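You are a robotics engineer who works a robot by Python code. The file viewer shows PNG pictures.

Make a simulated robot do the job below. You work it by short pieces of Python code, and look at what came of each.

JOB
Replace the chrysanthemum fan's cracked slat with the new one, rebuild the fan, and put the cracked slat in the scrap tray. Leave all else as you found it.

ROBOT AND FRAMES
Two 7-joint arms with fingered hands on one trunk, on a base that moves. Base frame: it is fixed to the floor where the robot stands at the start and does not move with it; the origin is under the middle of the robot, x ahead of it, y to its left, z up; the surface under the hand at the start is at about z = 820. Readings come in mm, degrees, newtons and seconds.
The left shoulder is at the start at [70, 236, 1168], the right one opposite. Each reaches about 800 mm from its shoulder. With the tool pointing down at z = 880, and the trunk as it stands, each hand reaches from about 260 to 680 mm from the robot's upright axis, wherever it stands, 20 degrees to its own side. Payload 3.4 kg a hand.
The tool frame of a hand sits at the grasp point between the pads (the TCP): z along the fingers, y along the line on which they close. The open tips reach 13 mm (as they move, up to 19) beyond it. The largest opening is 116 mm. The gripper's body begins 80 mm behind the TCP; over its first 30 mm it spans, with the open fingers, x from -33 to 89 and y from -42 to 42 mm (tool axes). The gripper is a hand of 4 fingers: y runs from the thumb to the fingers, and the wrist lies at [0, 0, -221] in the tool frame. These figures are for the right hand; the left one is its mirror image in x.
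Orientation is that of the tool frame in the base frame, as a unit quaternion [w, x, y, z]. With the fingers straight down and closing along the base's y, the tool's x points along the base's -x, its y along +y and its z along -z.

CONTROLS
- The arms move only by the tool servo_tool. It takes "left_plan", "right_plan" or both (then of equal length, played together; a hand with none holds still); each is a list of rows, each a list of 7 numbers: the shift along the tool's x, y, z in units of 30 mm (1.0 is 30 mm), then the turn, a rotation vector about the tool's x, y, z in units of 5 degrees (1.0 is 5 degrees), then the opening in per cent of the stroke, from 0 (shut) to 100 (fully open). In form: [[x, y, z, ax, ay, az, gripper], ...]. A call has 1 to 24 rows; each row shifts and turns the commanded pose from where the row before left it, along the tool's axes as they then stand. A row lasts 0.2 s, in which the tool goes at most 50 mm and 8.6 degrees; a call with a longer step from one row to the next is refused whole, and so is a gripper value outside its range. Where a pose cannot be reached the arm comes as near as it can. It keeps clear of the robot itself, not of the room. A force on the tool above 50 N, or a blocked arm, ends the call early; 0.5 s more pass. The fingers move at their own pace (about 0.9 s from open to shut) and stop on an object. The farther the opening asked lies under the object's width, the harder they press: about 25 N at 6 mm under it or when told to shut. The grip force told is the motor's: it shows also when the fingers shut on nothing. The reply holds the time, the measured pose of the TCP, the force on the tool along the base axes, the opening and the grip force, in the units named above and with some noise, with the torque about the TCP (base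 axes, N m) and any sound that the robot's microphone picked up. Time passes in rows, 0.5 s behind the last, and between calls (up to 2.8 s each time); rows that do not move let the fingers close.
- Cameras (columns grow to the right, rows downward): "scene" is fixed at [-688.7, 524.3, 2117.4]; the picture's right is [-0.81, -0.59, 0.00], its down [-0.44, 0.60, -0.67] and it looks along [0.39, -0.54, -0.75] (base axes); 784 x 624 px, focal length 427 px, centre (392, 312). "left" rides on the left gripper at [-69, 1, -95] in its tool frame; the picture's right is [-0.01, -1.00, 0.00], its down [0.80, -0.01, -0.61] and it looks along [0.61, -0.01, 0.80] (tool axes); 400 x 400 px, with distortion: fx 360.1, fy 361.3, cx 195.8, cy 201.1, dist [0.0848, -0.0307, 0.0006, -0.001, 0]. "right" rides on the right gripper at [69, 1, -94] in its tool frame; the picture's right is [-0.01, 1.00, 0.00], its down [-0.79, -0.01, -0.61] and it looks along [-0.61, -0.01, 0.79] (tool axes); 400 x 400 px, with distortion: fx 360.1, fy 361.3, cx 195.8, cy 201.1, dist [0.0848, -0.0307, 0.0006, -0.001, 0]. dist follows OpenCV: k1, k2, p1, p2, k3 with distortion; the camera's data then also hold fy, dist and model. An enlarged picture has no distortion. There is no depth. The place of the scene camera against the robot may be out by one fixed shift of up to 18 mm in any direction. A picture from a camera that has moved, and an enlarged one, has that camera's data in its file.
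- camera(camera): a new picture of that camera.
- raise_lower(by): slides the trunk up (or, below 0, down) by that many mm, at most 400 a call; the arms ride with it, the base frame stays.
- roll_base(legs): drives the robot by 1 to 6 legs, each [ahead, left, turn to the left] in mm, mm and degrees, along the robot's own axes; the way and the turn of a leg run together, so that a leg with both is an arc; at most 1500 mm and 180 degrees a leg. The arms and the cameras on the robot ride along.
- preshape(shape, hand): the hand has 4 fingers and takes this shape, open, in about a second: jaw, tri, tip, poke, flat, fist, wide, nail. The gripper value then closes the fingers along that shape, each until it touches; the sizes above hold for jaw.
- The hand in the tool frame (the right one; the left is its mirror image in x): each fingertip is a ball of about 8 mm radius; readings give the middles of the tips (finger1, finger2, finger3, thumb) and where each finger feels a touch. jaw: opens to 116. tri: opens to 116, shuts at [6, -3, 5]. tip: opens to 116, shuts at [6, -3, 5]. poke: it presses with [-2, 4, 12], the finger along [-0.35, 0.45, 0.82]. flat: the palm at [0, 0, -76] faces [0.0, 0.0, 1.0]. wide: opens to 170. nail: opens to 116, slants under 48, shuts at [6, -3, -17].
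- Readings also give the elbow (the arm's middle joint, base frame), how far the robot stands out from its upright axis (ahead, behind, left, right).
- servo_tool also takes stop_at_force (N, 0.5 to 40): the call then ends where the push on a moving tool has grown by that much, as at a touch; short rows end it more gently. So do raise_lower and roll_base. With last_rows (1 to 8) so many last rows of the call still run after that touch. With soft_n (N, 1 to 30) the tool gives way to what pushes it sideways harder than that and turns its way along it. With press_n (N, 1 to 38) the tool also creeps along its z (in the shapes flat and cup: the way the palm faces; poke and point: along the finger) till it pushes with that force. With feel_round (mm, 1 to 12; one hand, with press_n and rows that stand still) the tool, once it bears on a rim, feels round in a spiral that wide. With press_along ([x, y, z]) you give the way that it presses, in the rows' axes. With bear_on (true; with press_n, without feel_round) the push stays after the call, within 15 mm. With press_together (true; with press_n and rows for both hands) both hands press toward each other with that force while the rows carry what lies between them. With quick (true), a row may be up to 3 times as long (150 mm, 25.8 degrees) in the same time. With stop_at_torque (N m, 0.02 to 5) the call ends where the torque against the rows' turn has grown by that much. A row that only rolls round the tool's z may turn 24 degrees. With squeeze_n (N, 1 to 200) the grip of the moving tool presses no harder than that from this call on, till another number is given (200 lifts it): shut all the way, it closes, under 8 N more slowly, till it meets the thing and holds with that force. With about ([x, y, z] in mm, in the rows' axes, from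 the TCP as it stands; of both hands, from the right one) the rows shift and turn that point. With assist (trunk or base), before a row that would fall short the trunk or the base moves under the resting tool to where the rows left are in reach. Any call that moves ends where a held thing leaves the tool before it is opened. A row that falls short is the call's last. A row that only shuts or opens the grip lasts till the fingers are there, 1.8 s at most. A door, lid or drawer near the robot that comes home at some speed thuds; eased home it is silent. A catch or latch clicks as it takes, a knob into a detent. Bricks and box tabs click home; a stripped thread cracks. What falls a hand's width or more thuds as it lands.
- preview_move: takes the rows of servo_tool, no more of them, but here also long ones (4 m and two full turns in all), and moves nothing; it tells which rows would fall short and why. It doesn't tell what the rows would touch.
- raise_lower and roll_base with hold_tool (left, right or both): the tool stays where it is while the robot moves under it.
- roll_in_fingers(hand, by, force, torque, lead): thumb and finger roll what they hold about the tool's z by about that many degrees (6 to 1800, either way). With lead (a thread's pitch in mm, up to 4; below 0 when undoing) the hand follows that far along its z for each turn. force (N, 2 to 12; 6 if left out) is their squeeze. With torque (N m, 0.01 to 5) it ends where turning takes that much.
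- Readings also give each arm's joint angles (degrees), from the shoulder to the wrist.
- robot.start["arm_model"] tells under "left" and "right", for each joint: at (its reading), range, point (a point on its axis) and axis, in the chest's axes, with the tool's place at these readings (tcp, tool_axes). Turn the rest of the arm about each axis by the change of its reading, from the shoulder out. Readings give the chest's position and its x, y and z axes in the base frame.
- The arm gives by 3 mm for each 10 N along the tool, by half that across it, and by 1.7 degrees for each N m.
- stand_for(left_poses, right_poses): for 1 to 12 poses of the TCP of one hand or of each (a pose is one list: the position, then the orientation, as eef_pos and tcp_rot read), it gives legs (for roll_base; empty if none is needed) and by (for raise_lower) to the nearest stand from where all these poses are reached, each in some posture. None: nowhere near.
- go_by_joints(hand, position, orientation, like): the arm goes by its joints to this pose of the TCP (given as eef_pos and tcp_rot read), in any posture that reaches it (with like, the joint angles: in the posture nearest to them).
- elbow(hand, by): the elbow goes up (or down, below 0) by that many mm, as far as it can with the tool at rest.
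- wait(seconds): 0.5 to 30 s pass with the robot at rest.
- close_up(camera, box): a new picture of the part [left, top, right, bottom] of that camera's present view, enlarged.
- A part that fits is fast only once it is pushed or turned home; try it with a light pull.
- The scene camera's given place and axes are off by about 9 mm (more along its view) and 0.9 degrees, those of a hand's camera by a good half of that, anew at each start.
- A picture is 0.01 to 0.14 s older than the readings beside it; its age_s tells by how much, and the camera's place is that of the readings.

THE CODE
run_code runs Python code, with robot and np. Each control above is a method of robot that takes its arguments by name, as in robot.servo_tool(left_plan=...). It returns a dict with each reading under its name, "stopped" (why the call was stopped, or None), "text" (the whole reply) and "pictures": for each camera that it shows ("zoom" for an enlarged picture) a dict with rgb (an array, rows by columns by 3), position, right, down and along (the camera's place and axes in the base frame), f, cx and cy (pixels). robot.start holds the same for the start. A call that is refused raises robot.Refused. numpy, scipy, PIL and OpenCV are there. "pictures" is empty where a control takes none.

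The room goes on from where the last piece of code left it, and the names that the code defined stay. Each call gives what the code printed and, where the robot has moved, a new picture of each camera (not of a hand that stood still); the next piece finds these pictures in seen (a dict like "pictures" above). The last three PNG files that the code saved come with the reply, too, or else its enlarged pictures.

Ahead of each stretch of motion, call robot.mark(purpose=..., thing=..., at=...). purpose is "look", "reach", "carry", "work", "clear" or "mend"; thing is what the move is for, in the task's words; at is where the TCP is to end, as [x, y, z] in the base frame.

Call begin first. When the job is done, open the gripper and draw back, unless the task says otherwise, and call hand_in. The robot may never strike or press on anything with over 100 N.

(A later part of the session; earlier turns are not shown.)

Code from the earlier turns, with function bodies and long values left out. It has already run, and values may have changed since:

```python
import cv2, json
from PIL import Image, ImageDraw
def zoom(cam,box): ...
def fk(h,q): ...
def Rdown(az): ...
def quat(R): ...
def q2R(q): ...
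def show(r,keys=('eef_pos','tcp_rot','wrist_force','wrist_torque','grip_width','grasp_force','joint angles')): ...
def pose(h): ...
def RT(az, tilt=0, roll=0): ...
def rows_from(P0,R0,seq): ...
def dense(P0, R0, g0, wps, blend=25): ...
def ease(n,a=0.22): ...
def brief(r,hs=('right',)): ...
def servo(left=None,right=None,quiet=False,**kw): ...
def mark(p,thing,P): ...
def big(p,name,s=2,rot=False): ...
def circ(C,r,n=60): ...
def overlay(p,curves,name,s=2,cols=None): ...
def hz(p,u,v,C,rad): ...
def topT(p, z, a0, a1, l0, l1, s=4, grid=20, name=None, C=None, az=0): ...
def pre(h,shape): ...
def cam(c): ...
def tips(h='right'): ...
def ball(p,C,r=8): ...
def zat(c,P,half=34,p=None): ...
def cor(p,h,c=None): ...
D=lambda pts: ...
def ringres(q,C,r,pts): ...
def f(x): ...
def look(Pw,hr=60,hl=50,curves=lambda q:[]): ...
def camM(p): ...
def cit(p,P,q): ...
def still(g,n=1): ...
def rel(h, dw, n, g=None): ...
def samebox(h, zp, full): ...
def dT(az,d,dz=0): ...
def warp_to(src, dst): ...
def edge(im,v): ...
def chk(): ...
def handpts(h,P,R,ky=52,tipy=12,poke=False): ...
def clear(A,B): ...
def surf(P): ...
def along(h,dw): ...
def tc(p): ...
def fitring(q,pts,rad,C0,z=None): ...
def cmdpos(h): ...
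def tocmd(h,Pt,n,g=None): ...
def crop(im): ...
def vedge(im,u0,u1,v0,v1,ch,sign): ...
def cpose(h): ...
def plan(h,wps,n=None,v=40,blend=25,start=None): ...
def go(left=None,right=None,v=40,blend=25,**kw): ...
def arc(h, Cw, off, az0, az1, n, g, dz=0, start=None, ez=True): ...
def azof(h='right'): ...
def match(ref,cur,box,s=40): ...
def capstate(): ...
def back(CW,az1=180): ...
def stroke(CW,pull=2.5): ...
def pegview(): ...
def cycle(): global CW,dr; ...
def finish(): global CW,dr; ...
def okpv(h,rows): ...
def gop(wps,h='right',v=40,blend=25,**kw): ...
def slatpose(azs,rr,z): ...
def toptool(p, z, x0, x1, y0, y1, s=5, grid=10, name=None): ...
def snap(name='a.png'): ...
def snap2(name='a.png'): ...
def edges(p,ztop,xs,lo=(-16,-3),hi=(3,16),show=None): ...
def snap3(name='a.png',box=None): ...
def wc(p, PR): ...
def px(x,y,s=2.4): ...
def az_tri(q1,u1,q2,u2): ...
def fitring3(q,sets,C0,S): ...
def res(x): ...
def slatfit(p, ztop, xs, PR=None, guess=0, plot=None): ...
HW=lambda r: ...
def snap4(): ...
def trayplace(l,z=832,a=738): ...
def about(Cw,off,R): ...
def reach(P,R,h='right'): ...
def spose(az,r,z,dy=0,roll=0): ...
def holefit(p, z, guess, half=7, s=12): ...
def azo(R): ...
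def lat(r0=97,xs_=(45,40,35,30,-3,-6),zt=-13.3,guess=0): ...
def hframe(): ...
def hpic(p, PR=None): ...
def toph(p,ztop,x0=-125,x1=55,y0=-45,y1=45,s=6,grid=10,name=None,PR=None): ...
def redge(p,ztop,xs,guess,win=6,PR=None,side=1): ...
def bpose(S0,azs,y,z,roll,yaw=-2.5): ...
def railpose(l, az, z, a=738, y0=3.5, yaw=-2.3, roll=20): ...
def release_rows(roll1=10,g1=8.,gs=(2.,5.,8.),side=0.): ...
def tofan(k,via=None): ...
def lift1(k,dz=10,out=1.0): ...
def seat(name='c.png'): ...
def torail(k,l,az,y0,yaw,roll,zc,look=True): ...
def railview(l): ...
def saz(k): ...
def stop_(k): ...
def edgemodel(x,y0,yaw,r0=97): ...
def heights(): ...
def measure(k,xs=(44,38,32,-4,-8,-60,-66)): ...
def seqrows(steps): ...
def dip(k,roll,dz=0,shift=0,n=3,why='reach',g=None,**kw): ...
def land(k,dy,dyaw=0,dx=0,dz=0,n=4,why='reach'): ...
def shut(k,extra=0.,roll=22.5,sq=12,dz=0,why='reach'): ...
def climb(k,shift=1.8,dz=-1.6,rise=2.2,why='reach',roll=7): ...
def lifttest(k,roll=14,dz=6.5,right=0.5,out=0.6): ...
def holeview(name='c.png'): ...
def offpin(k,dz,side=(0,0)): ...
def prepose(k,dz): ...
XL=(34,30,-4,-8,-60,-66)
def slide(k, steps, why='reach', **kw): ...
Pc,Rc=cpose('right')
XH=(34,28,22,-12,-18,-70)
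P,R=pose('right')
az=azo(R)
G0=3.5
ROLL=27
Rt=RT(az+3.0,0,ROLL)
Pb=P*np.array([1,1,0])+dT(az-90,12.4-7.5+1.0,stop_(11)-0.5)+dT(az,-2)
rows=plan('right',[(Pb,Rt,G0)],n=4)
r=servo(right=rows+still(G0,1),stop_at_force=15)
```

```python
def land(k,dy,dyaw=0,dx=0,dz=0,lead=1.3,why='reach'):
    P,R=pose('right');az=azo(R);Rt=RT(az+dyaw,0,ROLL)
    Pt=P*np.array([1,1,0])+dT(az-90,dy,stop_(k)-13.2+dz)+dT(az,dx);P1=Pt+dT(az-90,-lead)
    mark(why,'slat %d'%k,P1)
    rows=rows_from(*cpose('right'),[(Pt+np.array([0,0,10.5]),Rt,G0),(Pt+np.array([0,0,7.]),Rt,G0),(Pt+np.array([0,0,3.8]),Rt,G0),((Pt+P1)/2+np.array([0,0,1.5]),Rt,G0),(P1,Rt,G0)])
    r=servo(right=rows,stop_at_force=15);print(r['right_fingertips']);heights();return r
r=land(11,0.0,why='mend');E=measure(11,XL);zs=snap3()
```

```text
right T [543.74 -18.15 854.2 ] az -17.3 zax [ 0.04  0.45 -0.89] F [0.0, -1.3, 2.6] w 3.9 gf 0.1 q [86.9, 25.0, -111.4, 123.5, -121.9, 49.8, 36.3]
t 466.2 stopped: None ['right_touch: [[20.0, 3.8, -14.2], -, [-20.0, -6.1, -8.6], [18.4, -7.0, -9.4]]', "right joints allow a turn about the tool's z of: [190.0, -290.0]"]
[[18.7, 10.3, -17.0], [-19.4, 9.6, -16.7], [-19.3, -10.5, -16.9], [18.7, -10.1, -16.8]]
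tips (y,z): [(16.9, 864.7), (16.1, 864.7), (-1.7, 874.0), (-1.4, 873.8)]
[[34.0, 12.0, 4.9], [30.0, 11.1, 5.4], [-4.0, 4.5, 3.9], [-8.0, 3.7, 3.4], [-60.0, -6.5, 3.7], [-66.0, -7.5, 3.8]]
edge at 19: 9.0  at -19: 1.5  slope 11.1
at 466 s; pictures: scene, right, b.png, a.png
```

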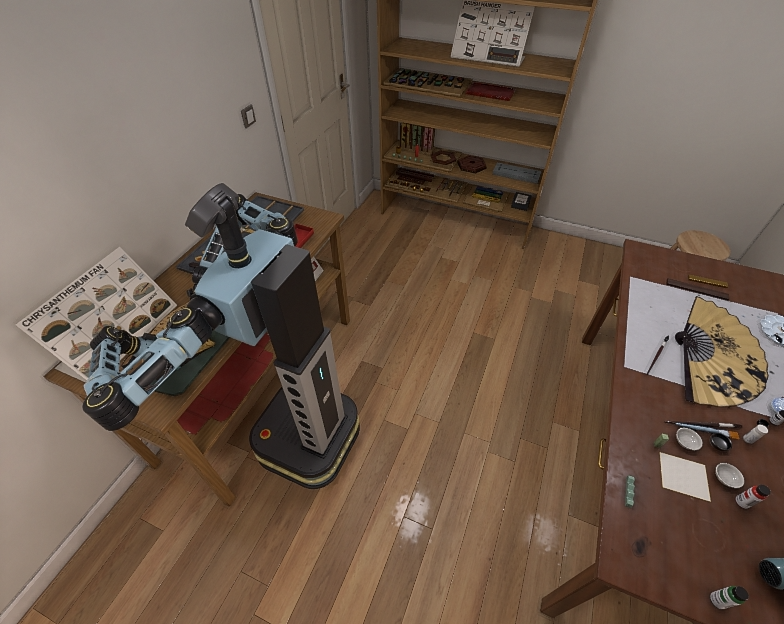

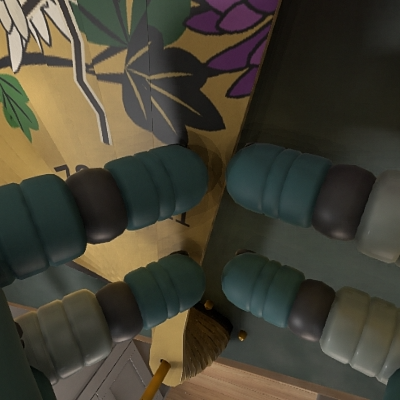

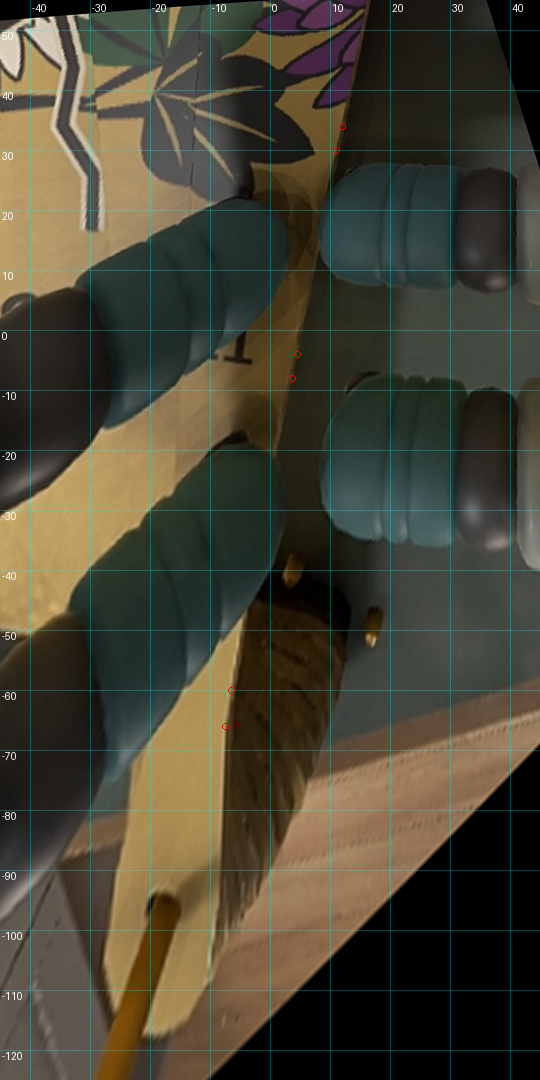

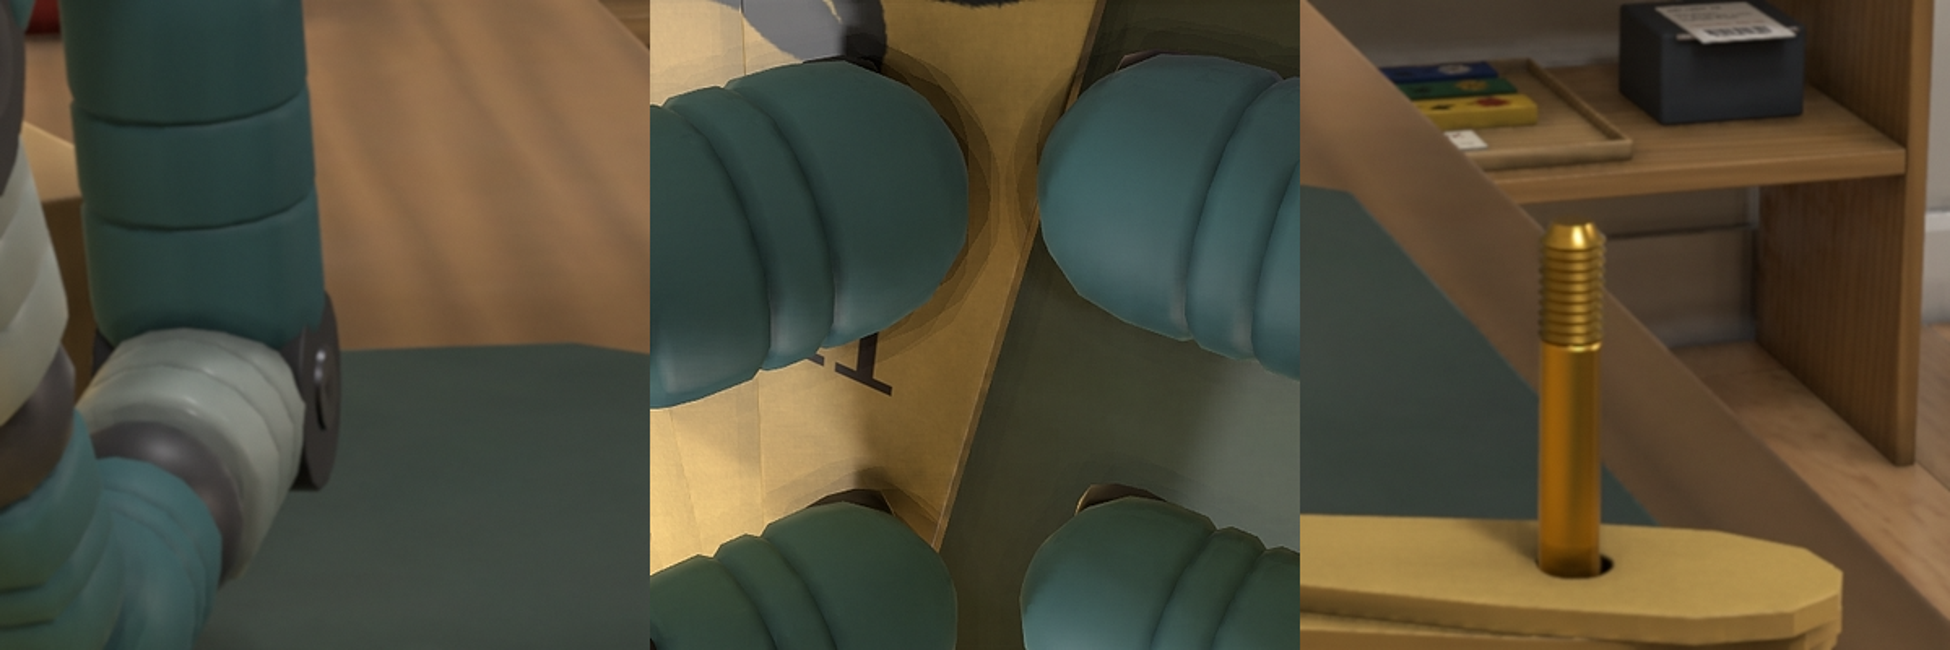

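```python
def shut(k,shift=6.2,dz=-0.6,sq=12,why='reach'):
    rows,P1=seqrows([(shift*0.25,dz*0.6,ROLL,0),(shift*0.6,dz,ROLL,0),(shift*0.9,dz,ROLL,0),(shift,dz,ROLL,0)])
    mark(why,'slat %d'%k,P1)
    r=servo(right=rows+still(0,2),squeeze_n=sq);print(r['right_fingertips']);heights();return r
Y0=-4.5
r=shut(11,why='mend');E=measure(11,XL);zs=snap3()
```

```text
right T [544.59 -15.27 854.  ] az -17.5 zax [ 0.04  0.45 -0.89] F [-1.4, -7.6, 6.5] w 0.0 gf 4.9 q [86.7, 24.1, -111.0, 122.7, -121.8, 50.1, 36.5]
t 467.9 stopped: None ['right_touch: [[20.5, 5.4, -15.0], -, -, [17.7, -1.5, -9.9]]', "right joints allow a turn about the tool's z of: [190.0, -290.0]"]
[[19.0, 10.2, -18.3], [-19.5, 6.1, -18.3], [-18.6, -5.5, -19.1], [18.8, -5.1, -19.0]]
tips (y,z): [(17.4, 865.7), (13.8, 867.5), (3.8, 873.5), (4.1, 873.3)]
[[34.0, 15.1, 4.9], [30.0, 14.2, 4.3], [-4.0, 7.4, 3.3], [-8.0, 6.4, 3.6], [-60.0, -2.8, 3.6], [-66.0, -3.7, 3.6]]
edge at 19: 12.0  at -19: 4.2  slope 11.5
at 468 s; pictures: scene, right, b.png, a.png
```

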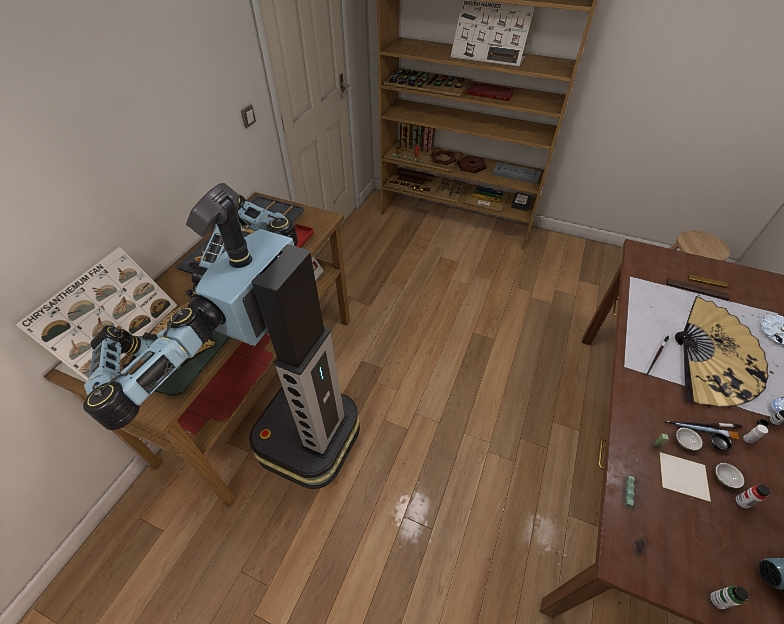

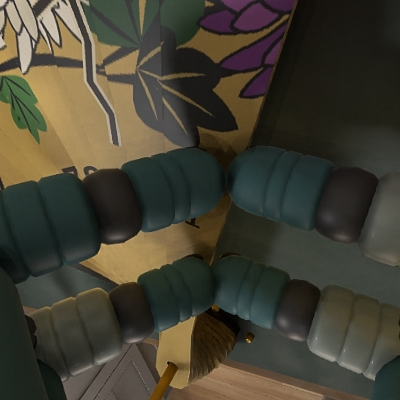

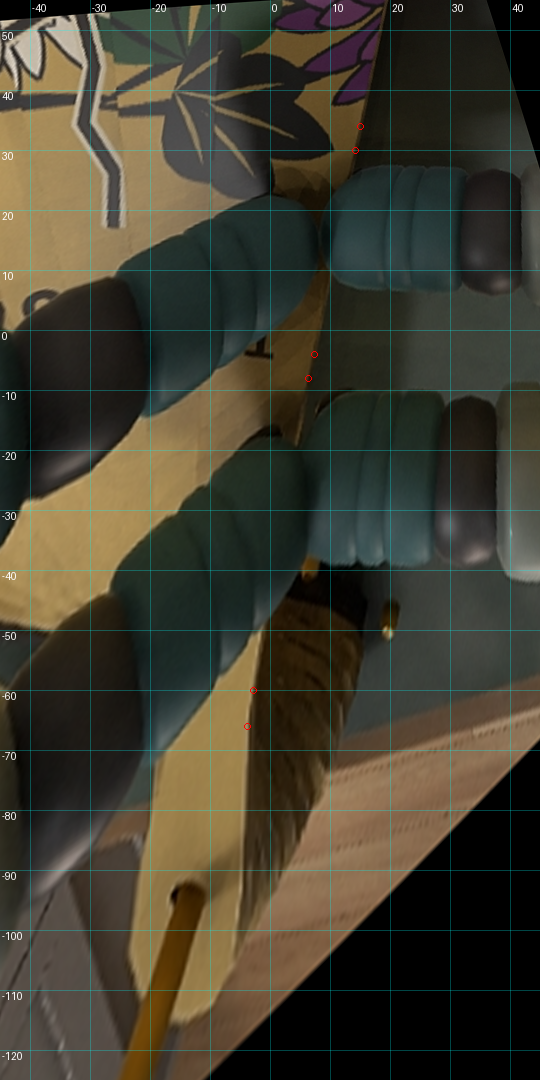

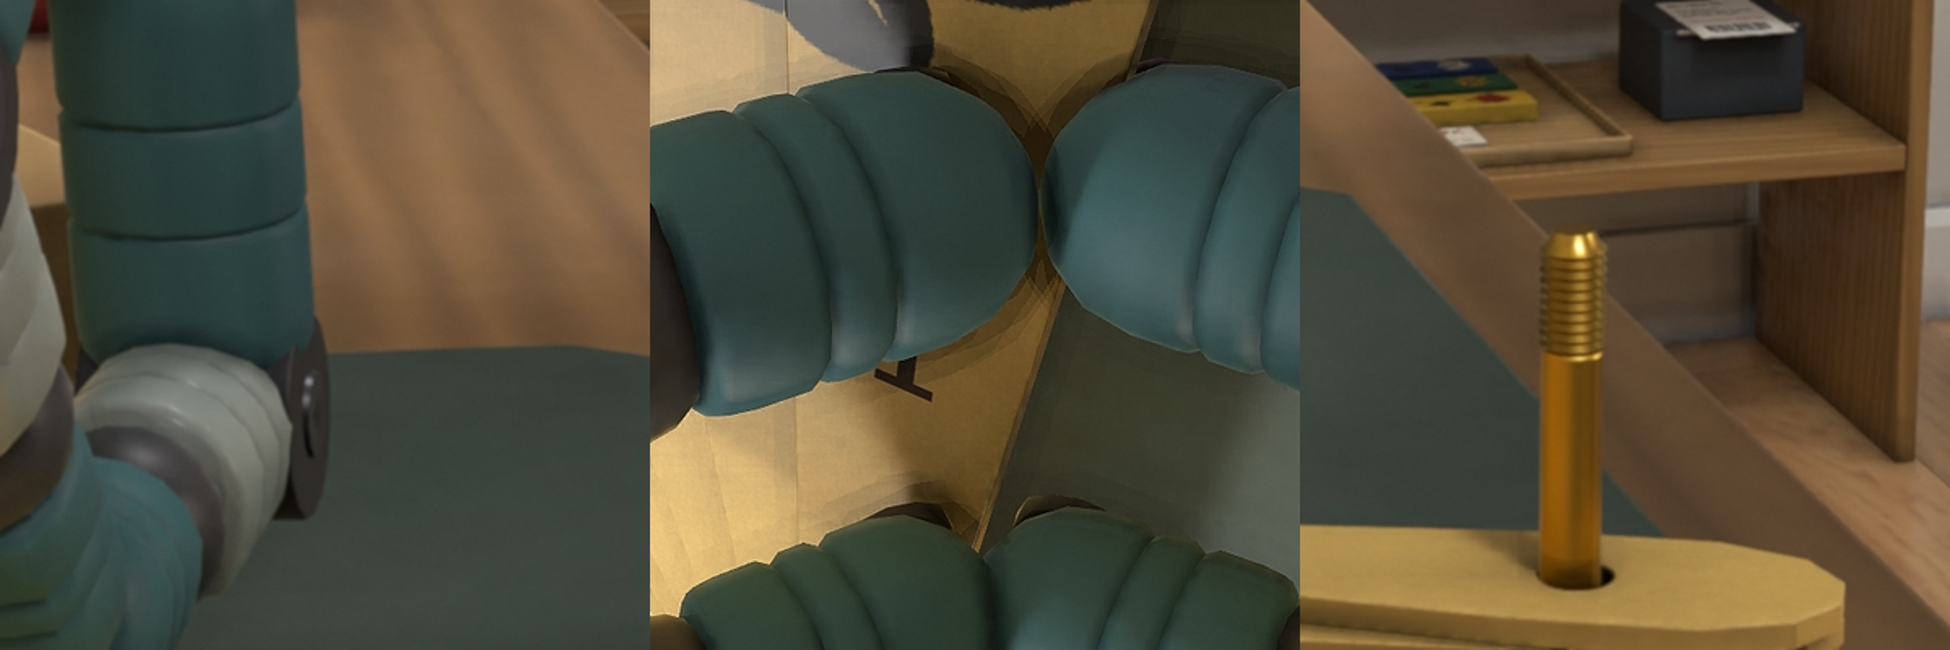

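```python
mark('mend','slat 11',pose('right')[0])
r=servo(right=still(0,2),squeeze_n=200);print(r['right_fingertips']);heights()
print(r['text'])
```

```text
right T [544.49 -15.24 854.  ] az -17.5 zax [ 0.04  0.46 -0.89] F [-1.5, -8.3, 6.7] w 0.0 gf 5.2 q [86.7, 24.2, -111.0, 122.8, -121.8, 50.1, 36.5]
t 468.3 stopped: None ['right_touch: [[20.5, 5.8, -14.6], -, -, [17.7, -1.8, -9.4]]', "right joints allow a turn about the tool's z of: [190.0, -290.0]"]
[[19.0, 10.2, -18.3], [-19.5, 6.1, -18.3], [-18.6, -5.5, -19.1], [18.8, -5.1, -19.0]]
tips (y,z): [(17.4, 865.6), (13.8, 867.4), (3.8, 873.5), (4.2, 873.3)]
t: 468.3
left_eef_pos: [454.0, 250.2, 926.2]
left_tcp_rot: [-0.218, -0.643, 0.707, -0.196]
left_wrist_force: [-0.7, 0.6, -0.5]
left_mean force: [0.17, 0.16, 0.12]
left_wrist_torque: [0.0, 0.0, -0.01]
left_grip_width: 115.6
left_grasp_force: 0.0
left_shape: jaw
left_fingertips: [[-18.8, 65.9, 5.3], [18.7, 66.1, 4.1], [19.1, -66.1, 5.1], [-17.7, -65.3, 4.3]]
left_joint angles: [76.3, 95.0, -90.5, 134.6, -65.3, 68.3, 13.1]
left_elbow: [189.0, 491.6, 1168.8]
right_eef_pos: [534.7, 103.9, 854.0]
right_tcp_rot: [-0.235, 0.971, -0.041, 0.011]
right_wrist_force: [-1.5, -8.3, 6.7]
right_mean force: [-1.25, -8.76, 7.19]
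right_wrist_torque: [0.03, -0.08, -0.2]
right_grip_width: 0.0
right_grasp_force: 5.2
right_shape: nail
right_fingertips: [[19.0, 10.2, -18.3], [-19.5, 6.1, -18.3], [-18.6, -5.5, -19.1], [18.8, -5.1, -19.0]]
right_touch: [[20.5, 5.8, -14.6], -, -, [17.7, -1.8, -9.4]]
right_joint angles: [86.7, 24.2, -111.0, 122.8, -121.8, 50.1, 36.5]
right_elbow: [613.6, -270.6, 1148.0]
right joints allow a turn about the tool's z of: [190.0, -290.0]
trunk travel left (down, up): [-677.0, 263.0]
robot x, y, heading: [222.6, -23.7, 12.2]
stands out: [408.0, 263.0, 575.0, 389.0]
chest position: [225.4, -24.8, 1171.6]
chest axes: [[0.9777, 0.2099, -0.0007], [-0.2099, 0.9777, 0.0006], [0.0008, -0.0004, 1.0]]
at 468 s; pictures: scene
```

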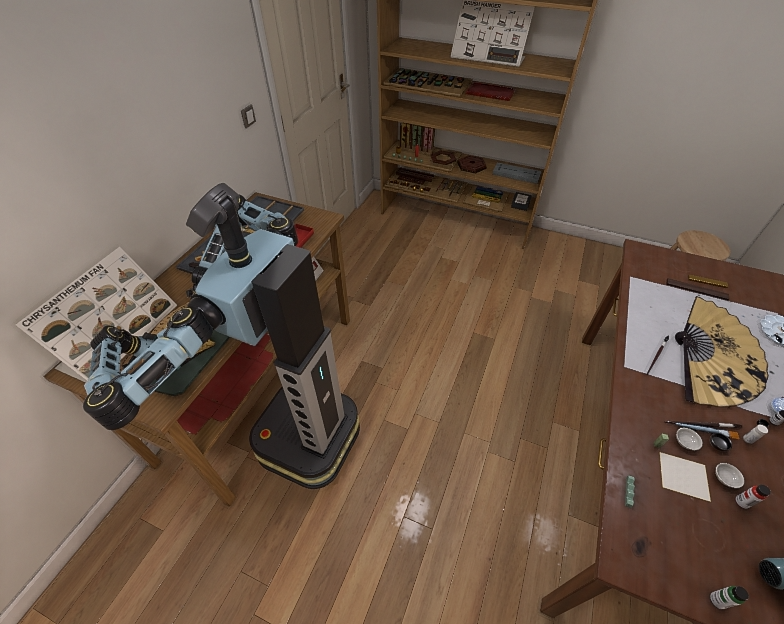

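```python
r=slide(11,[(1.5,-0.2,27),(2.2,-0.2,24),(2.4,-0.2,20.5),(2.4,-0.2,17)],why='mend',squeeze_n=12)
E=measure(11,XL);zs=snap3();print(r['right_wrist_torque'])
```

```text
right T [544.81 -13.78 854.1 ] az -17.1 zax [ 0.03  0.3  -0.95] F [-1.3, -8.3, 6.2] w 0.0 gf 9.0 q [90.2, 16.5, -110.2, 116.5, -108.6, 57.2, 32.3]
t 469.9 stopped: None ['right_touch: [[19.2, 7.4, -13.3], -, -, [18.9, 0.8, -11.6]]', "right joints allow a turn about the tool's z of: [190.0, -210.0]"]
[[18.6, 8.6, -19.0], [-19.0, 5.0, -19.3], [-19.5, -5.2, -19.4], [19.3, -3.7, -19.5]]
tips (y,z): [(13.9, 869.7), (10.5, 871.0), (0.8, 874.1), (2.3, 873.9)]
[[34.0, 13.4, 8.0], [30.0, 12.6, 5.9], [-4.0, 5.4, 4.3], [-8.0, 4.5, 4.5], [-60.0, -4.9, 4.6], [-66.0, -5.9, 3.8]]
edge at 19: 10.2  at -19: 2.2  slope 12.0
[0.0, -0.1, -0.16]
at 470 s; pictures: scene, right, b.png, a.png
```

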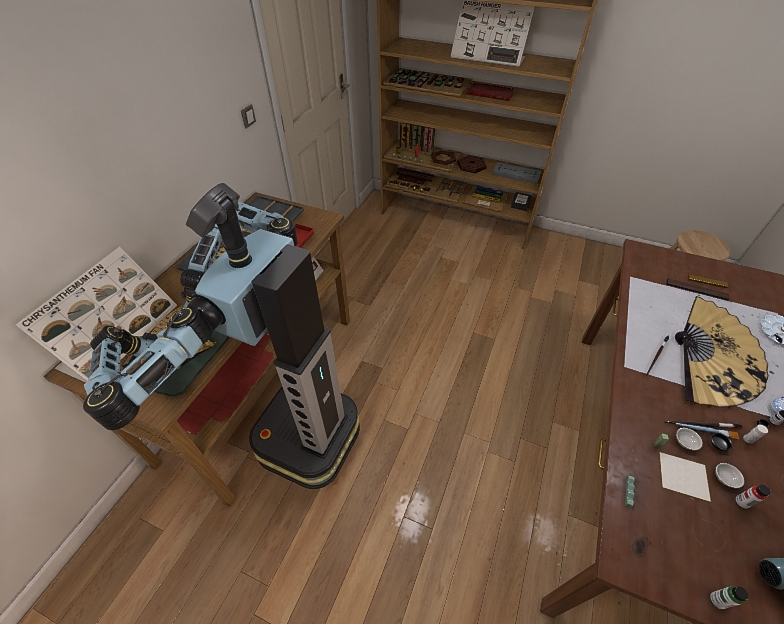

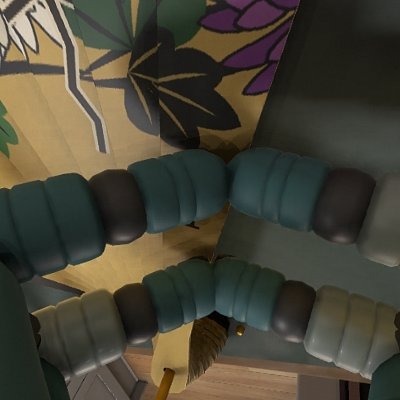

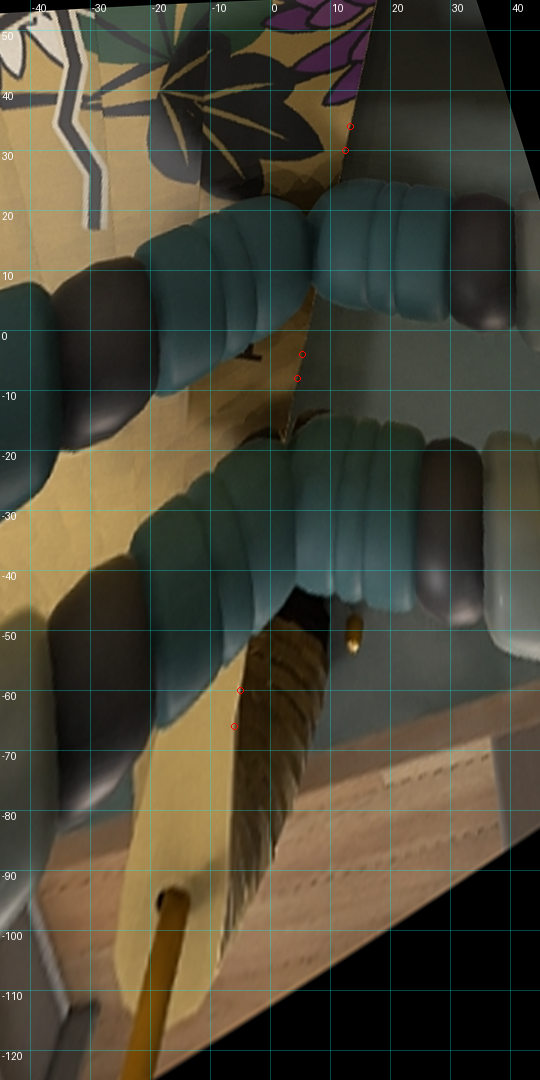

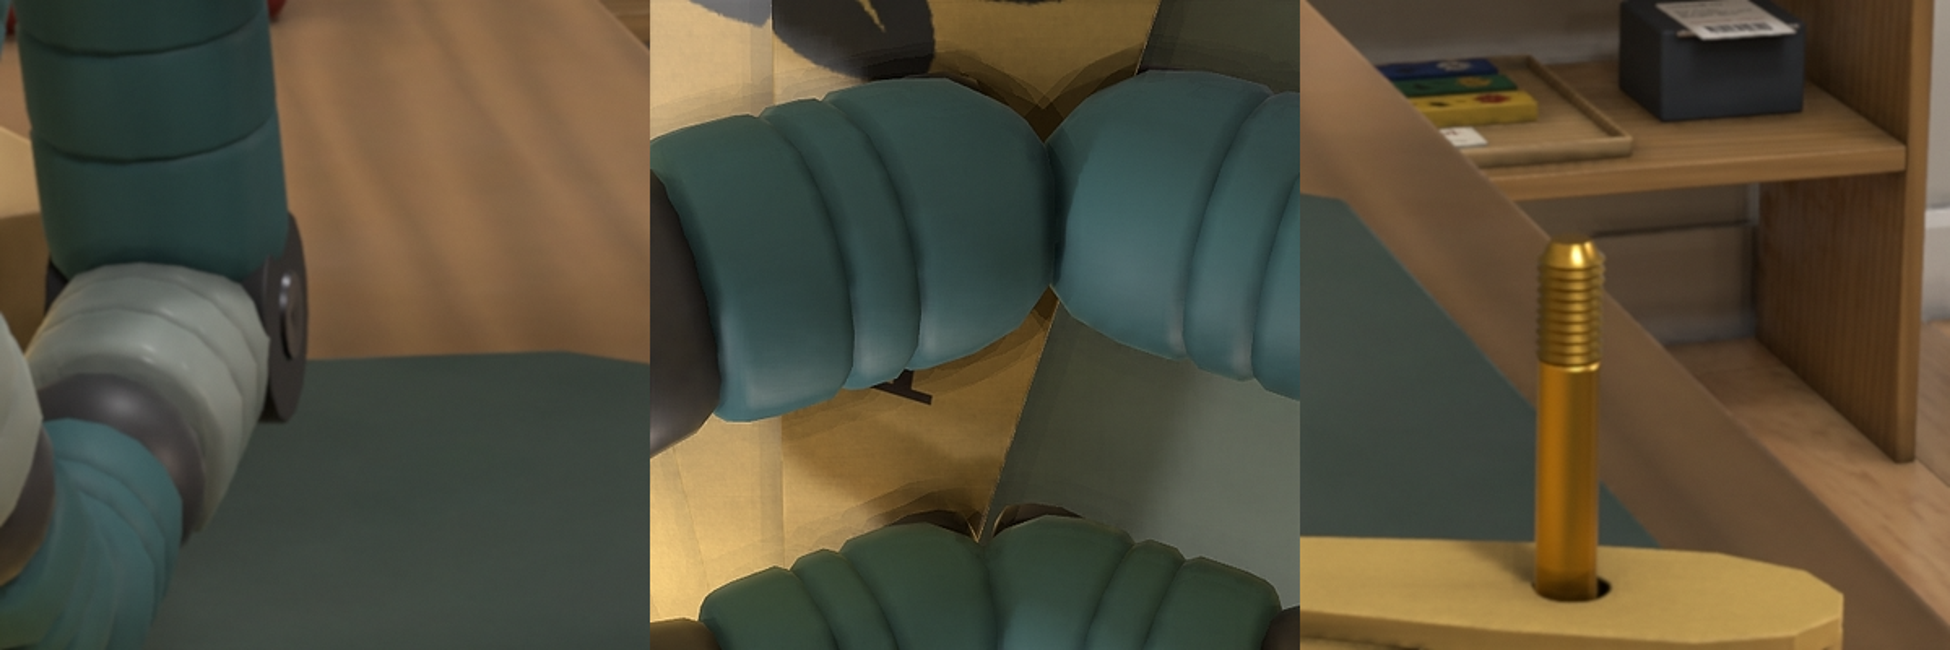

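```python
r=slide(11,[(0,-0.3,14),(-0.3,-0.5,10.5),(-0.5,-0.5,7),(-0.5,0,4)],why='mend')
E=measure(11,XL);zs=snap3();print(r['right_wrist_torque'])
```

```text
right T [543.36 -16.63 852.2 ] az -17.2 zax [-0.    0.07 -1.  ] F [-1.3, -8.7, 5.4] w 0.0 gf 11.9 q [91.3, 7.6, -108.6, 106.5, -95.6, 68.2, 26.6]
t 471.2 stopped: None ['right_touch: [[21.1, 5.5, -12.8], -, -, -]', "right joints allow a turn about the tool's z of: [150.0, -190.0]"]
[[18.7, 8.6, -17.8], [-19.3, 3.9, -19.4], [-18.5, -3.5, -20.7], [18.8, -3.4, -21.4]]
tips (y,z): [(9.8, 869.2), (5.2, 871.5), (-2.1, 873.3), (-1.9, 873.6)]
[[34.0, 9.0, 9.3], [30.0, 8.2, 6.2], [-4.0, 1.0, 4.5], [-8.0, 0.2, 4.7], [-60.0, -9.2, 5.0], [-66.0, -10.2, 4.5]]
edge at 19: 5.9  at -19: -2.1  slope 11.9
[0.13, 0.0, -0.14]
at 471 s; pictures: scene, right, b.png, a.png
```

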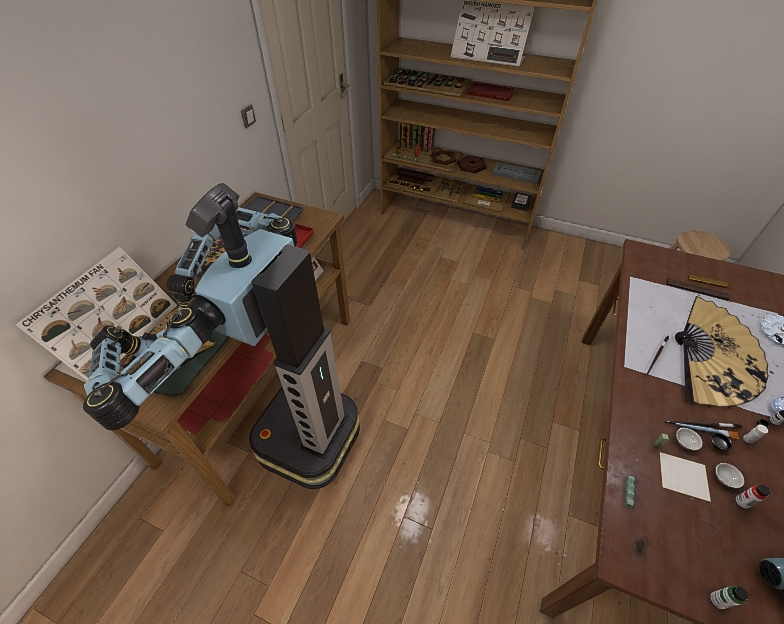

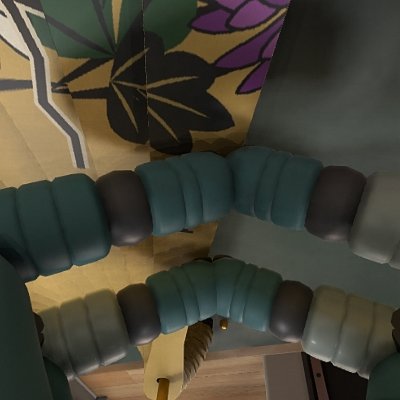

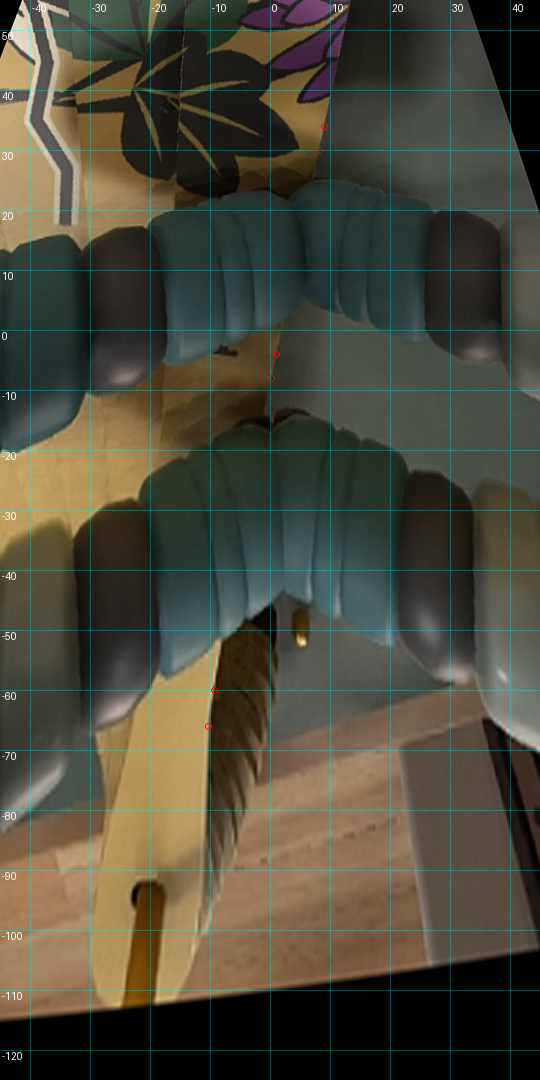

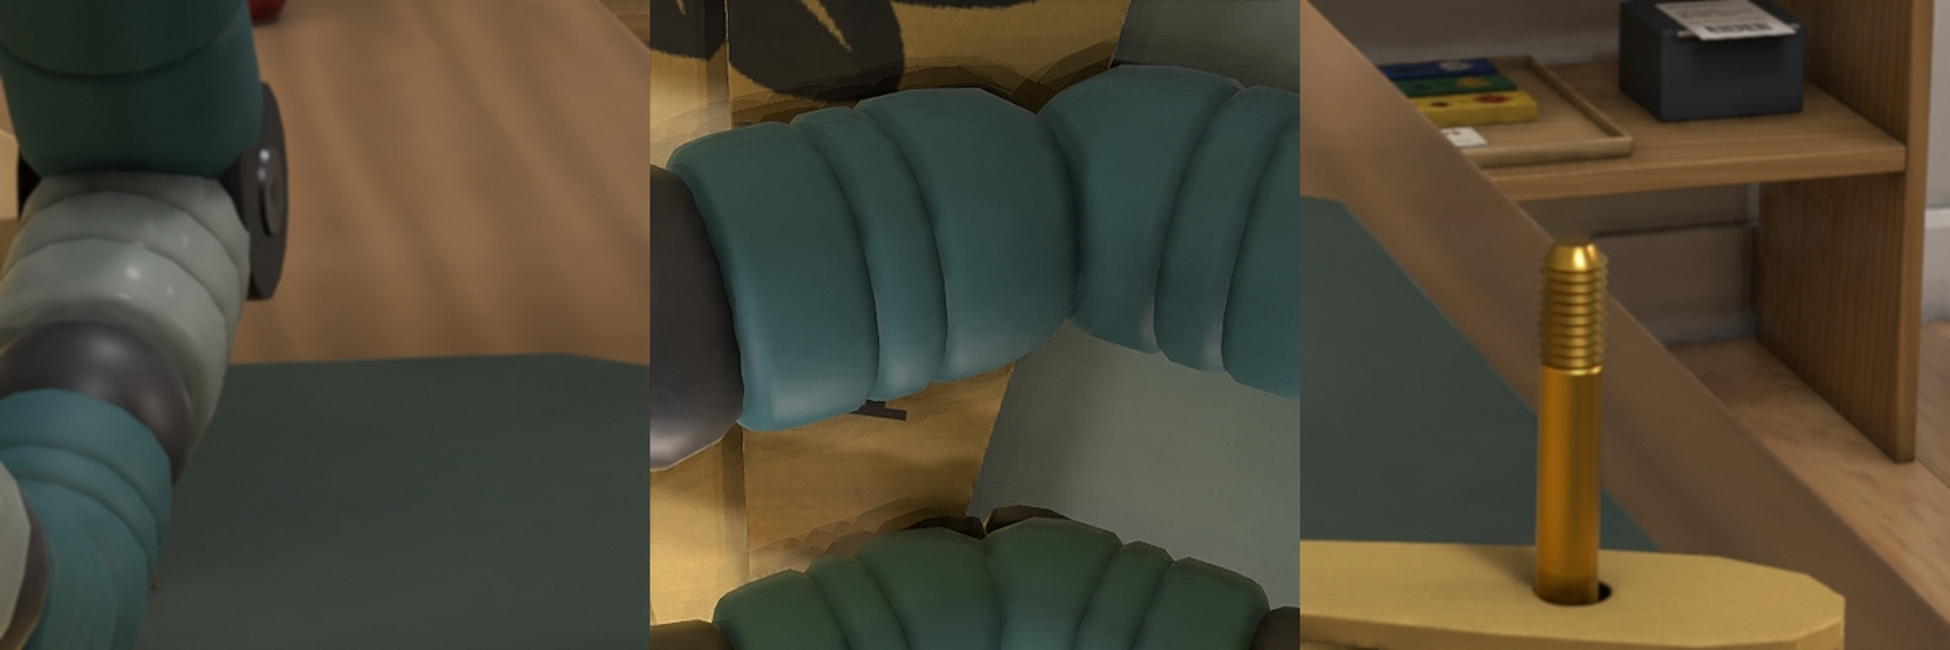

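```python
z1=zoom('right',[215,125,275,185]);z2=zoom('left',[290,150,370,230])
Image.fromarray(np.hstack([cv2.resize(z1['rgb'],(900,900),interpolation=cv2.INTER_CUBIC),cv2.resize(z2['rgb'][::-1,::-1],(900,900),interpolation=cv2.INTER_CUBIC)])).save('a.png')
```

```text
at 471 s; pictures: a.png
```

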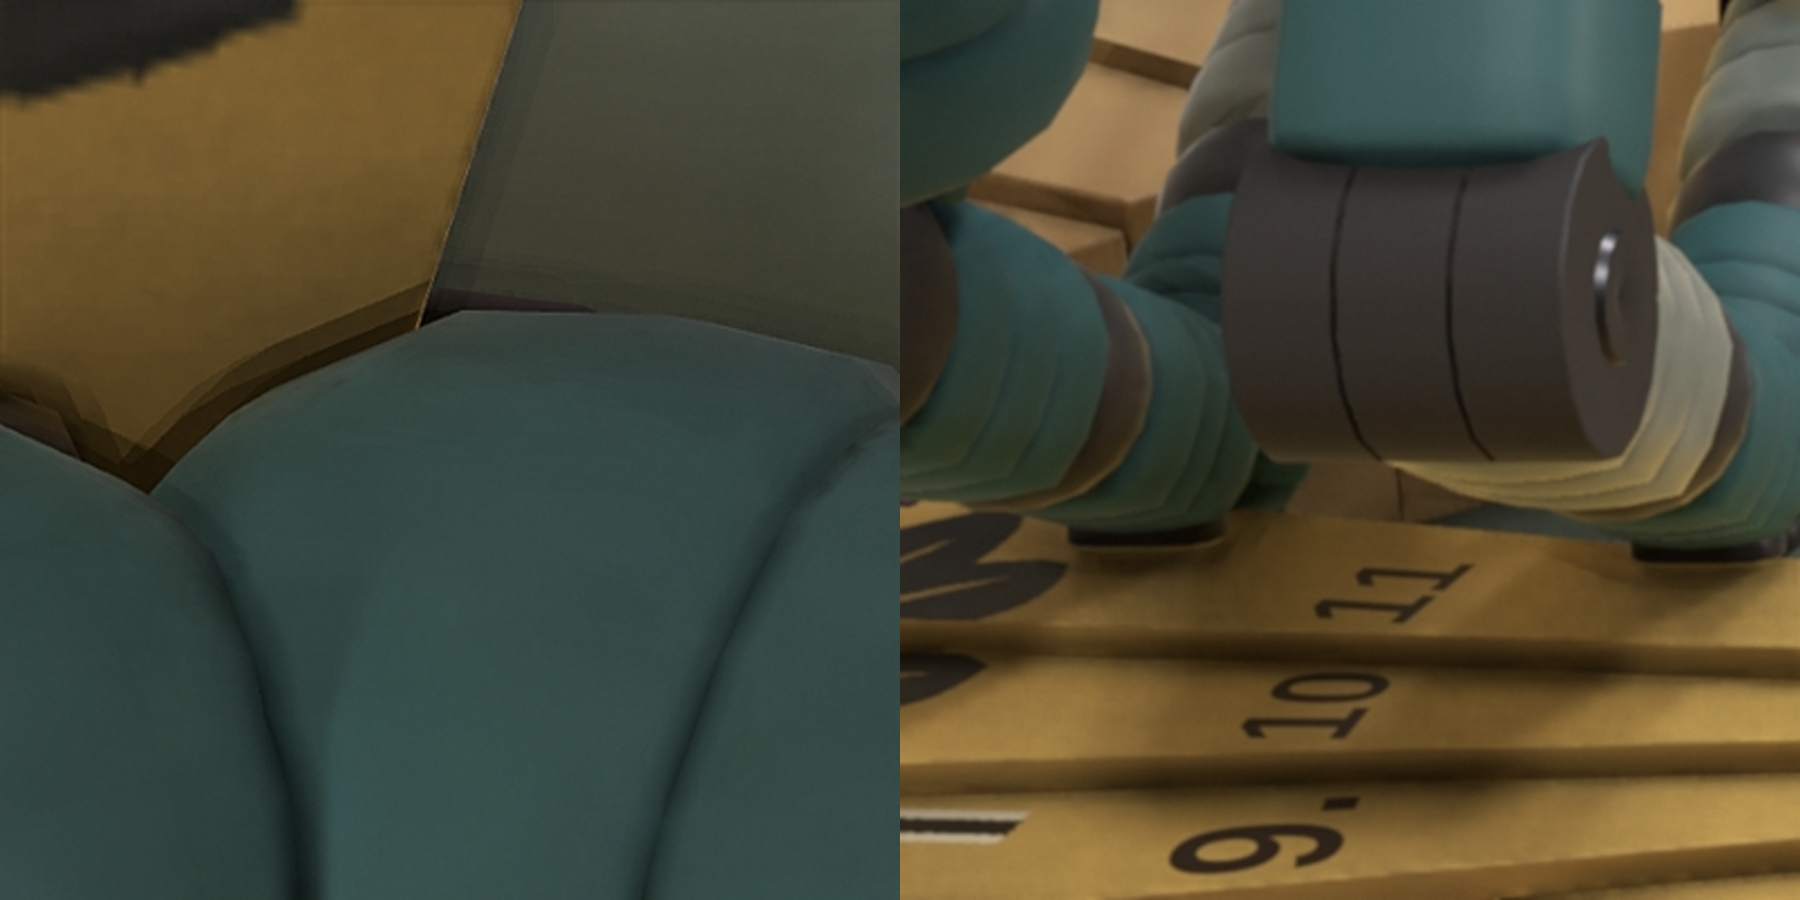

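```python
def nailview(name='c.png'):
    z1=zoom('right',[205,115,285,195]);Image.fromarray(cv2.resize(z1['rgb'],(800,800),interpolation=cv2.INTER_CUBIC)).save(name)
r=slide(11,[(-0.3,-0.3,8),(-0.6,-0.7,12),(-0.8,-1.0,16),(-0.8,-1.0,16),(-0.8,-1.0,16)],why='mend',squeeze_n=24)
E=measure(11,XL);zs=snap3();nailview();print(r['right_wrist_torque'])
```

```text
right T [543.73 -15.89 852.  ] az -17.5 zax [ 0.03  0.27 -0.96] F [-1.3, -8.6, 6.5] w 0.0 gf 24.1 q [90.4, 15.6, -110.1, 115.9, -107.9, 58.6, 32.5]
t 472.5 stopped: None ["right joints allow a turn about the tool's z of: [190.0, -210.0]"]
[[18.8, 6.5, -18.8], [-18.9, 3.0, -18.6], [-18.9, -3.8, -18.7], [18.7, -2.5, -20.6]]
tips (y,z): [(11.4, 868.4), (8.0, 869.0), (1.5, 870.9), (3.2, 872.6)]
[[34.0, 10.4, 6.3], [30.0, 9.6, 5.7], [-4.0, 2.6, 4.5], [-8.0, 1.8, 3.9], [-60.0, -7.4, 4.5], [-66.0, -8.1, 4.5]]
edge at 19: 7.3  at -19: -0.5  slope 11.6
[0.04, -0.06, -0.14]
at 473 s; pictures: scene, right, b.png, a.png, c.png
```

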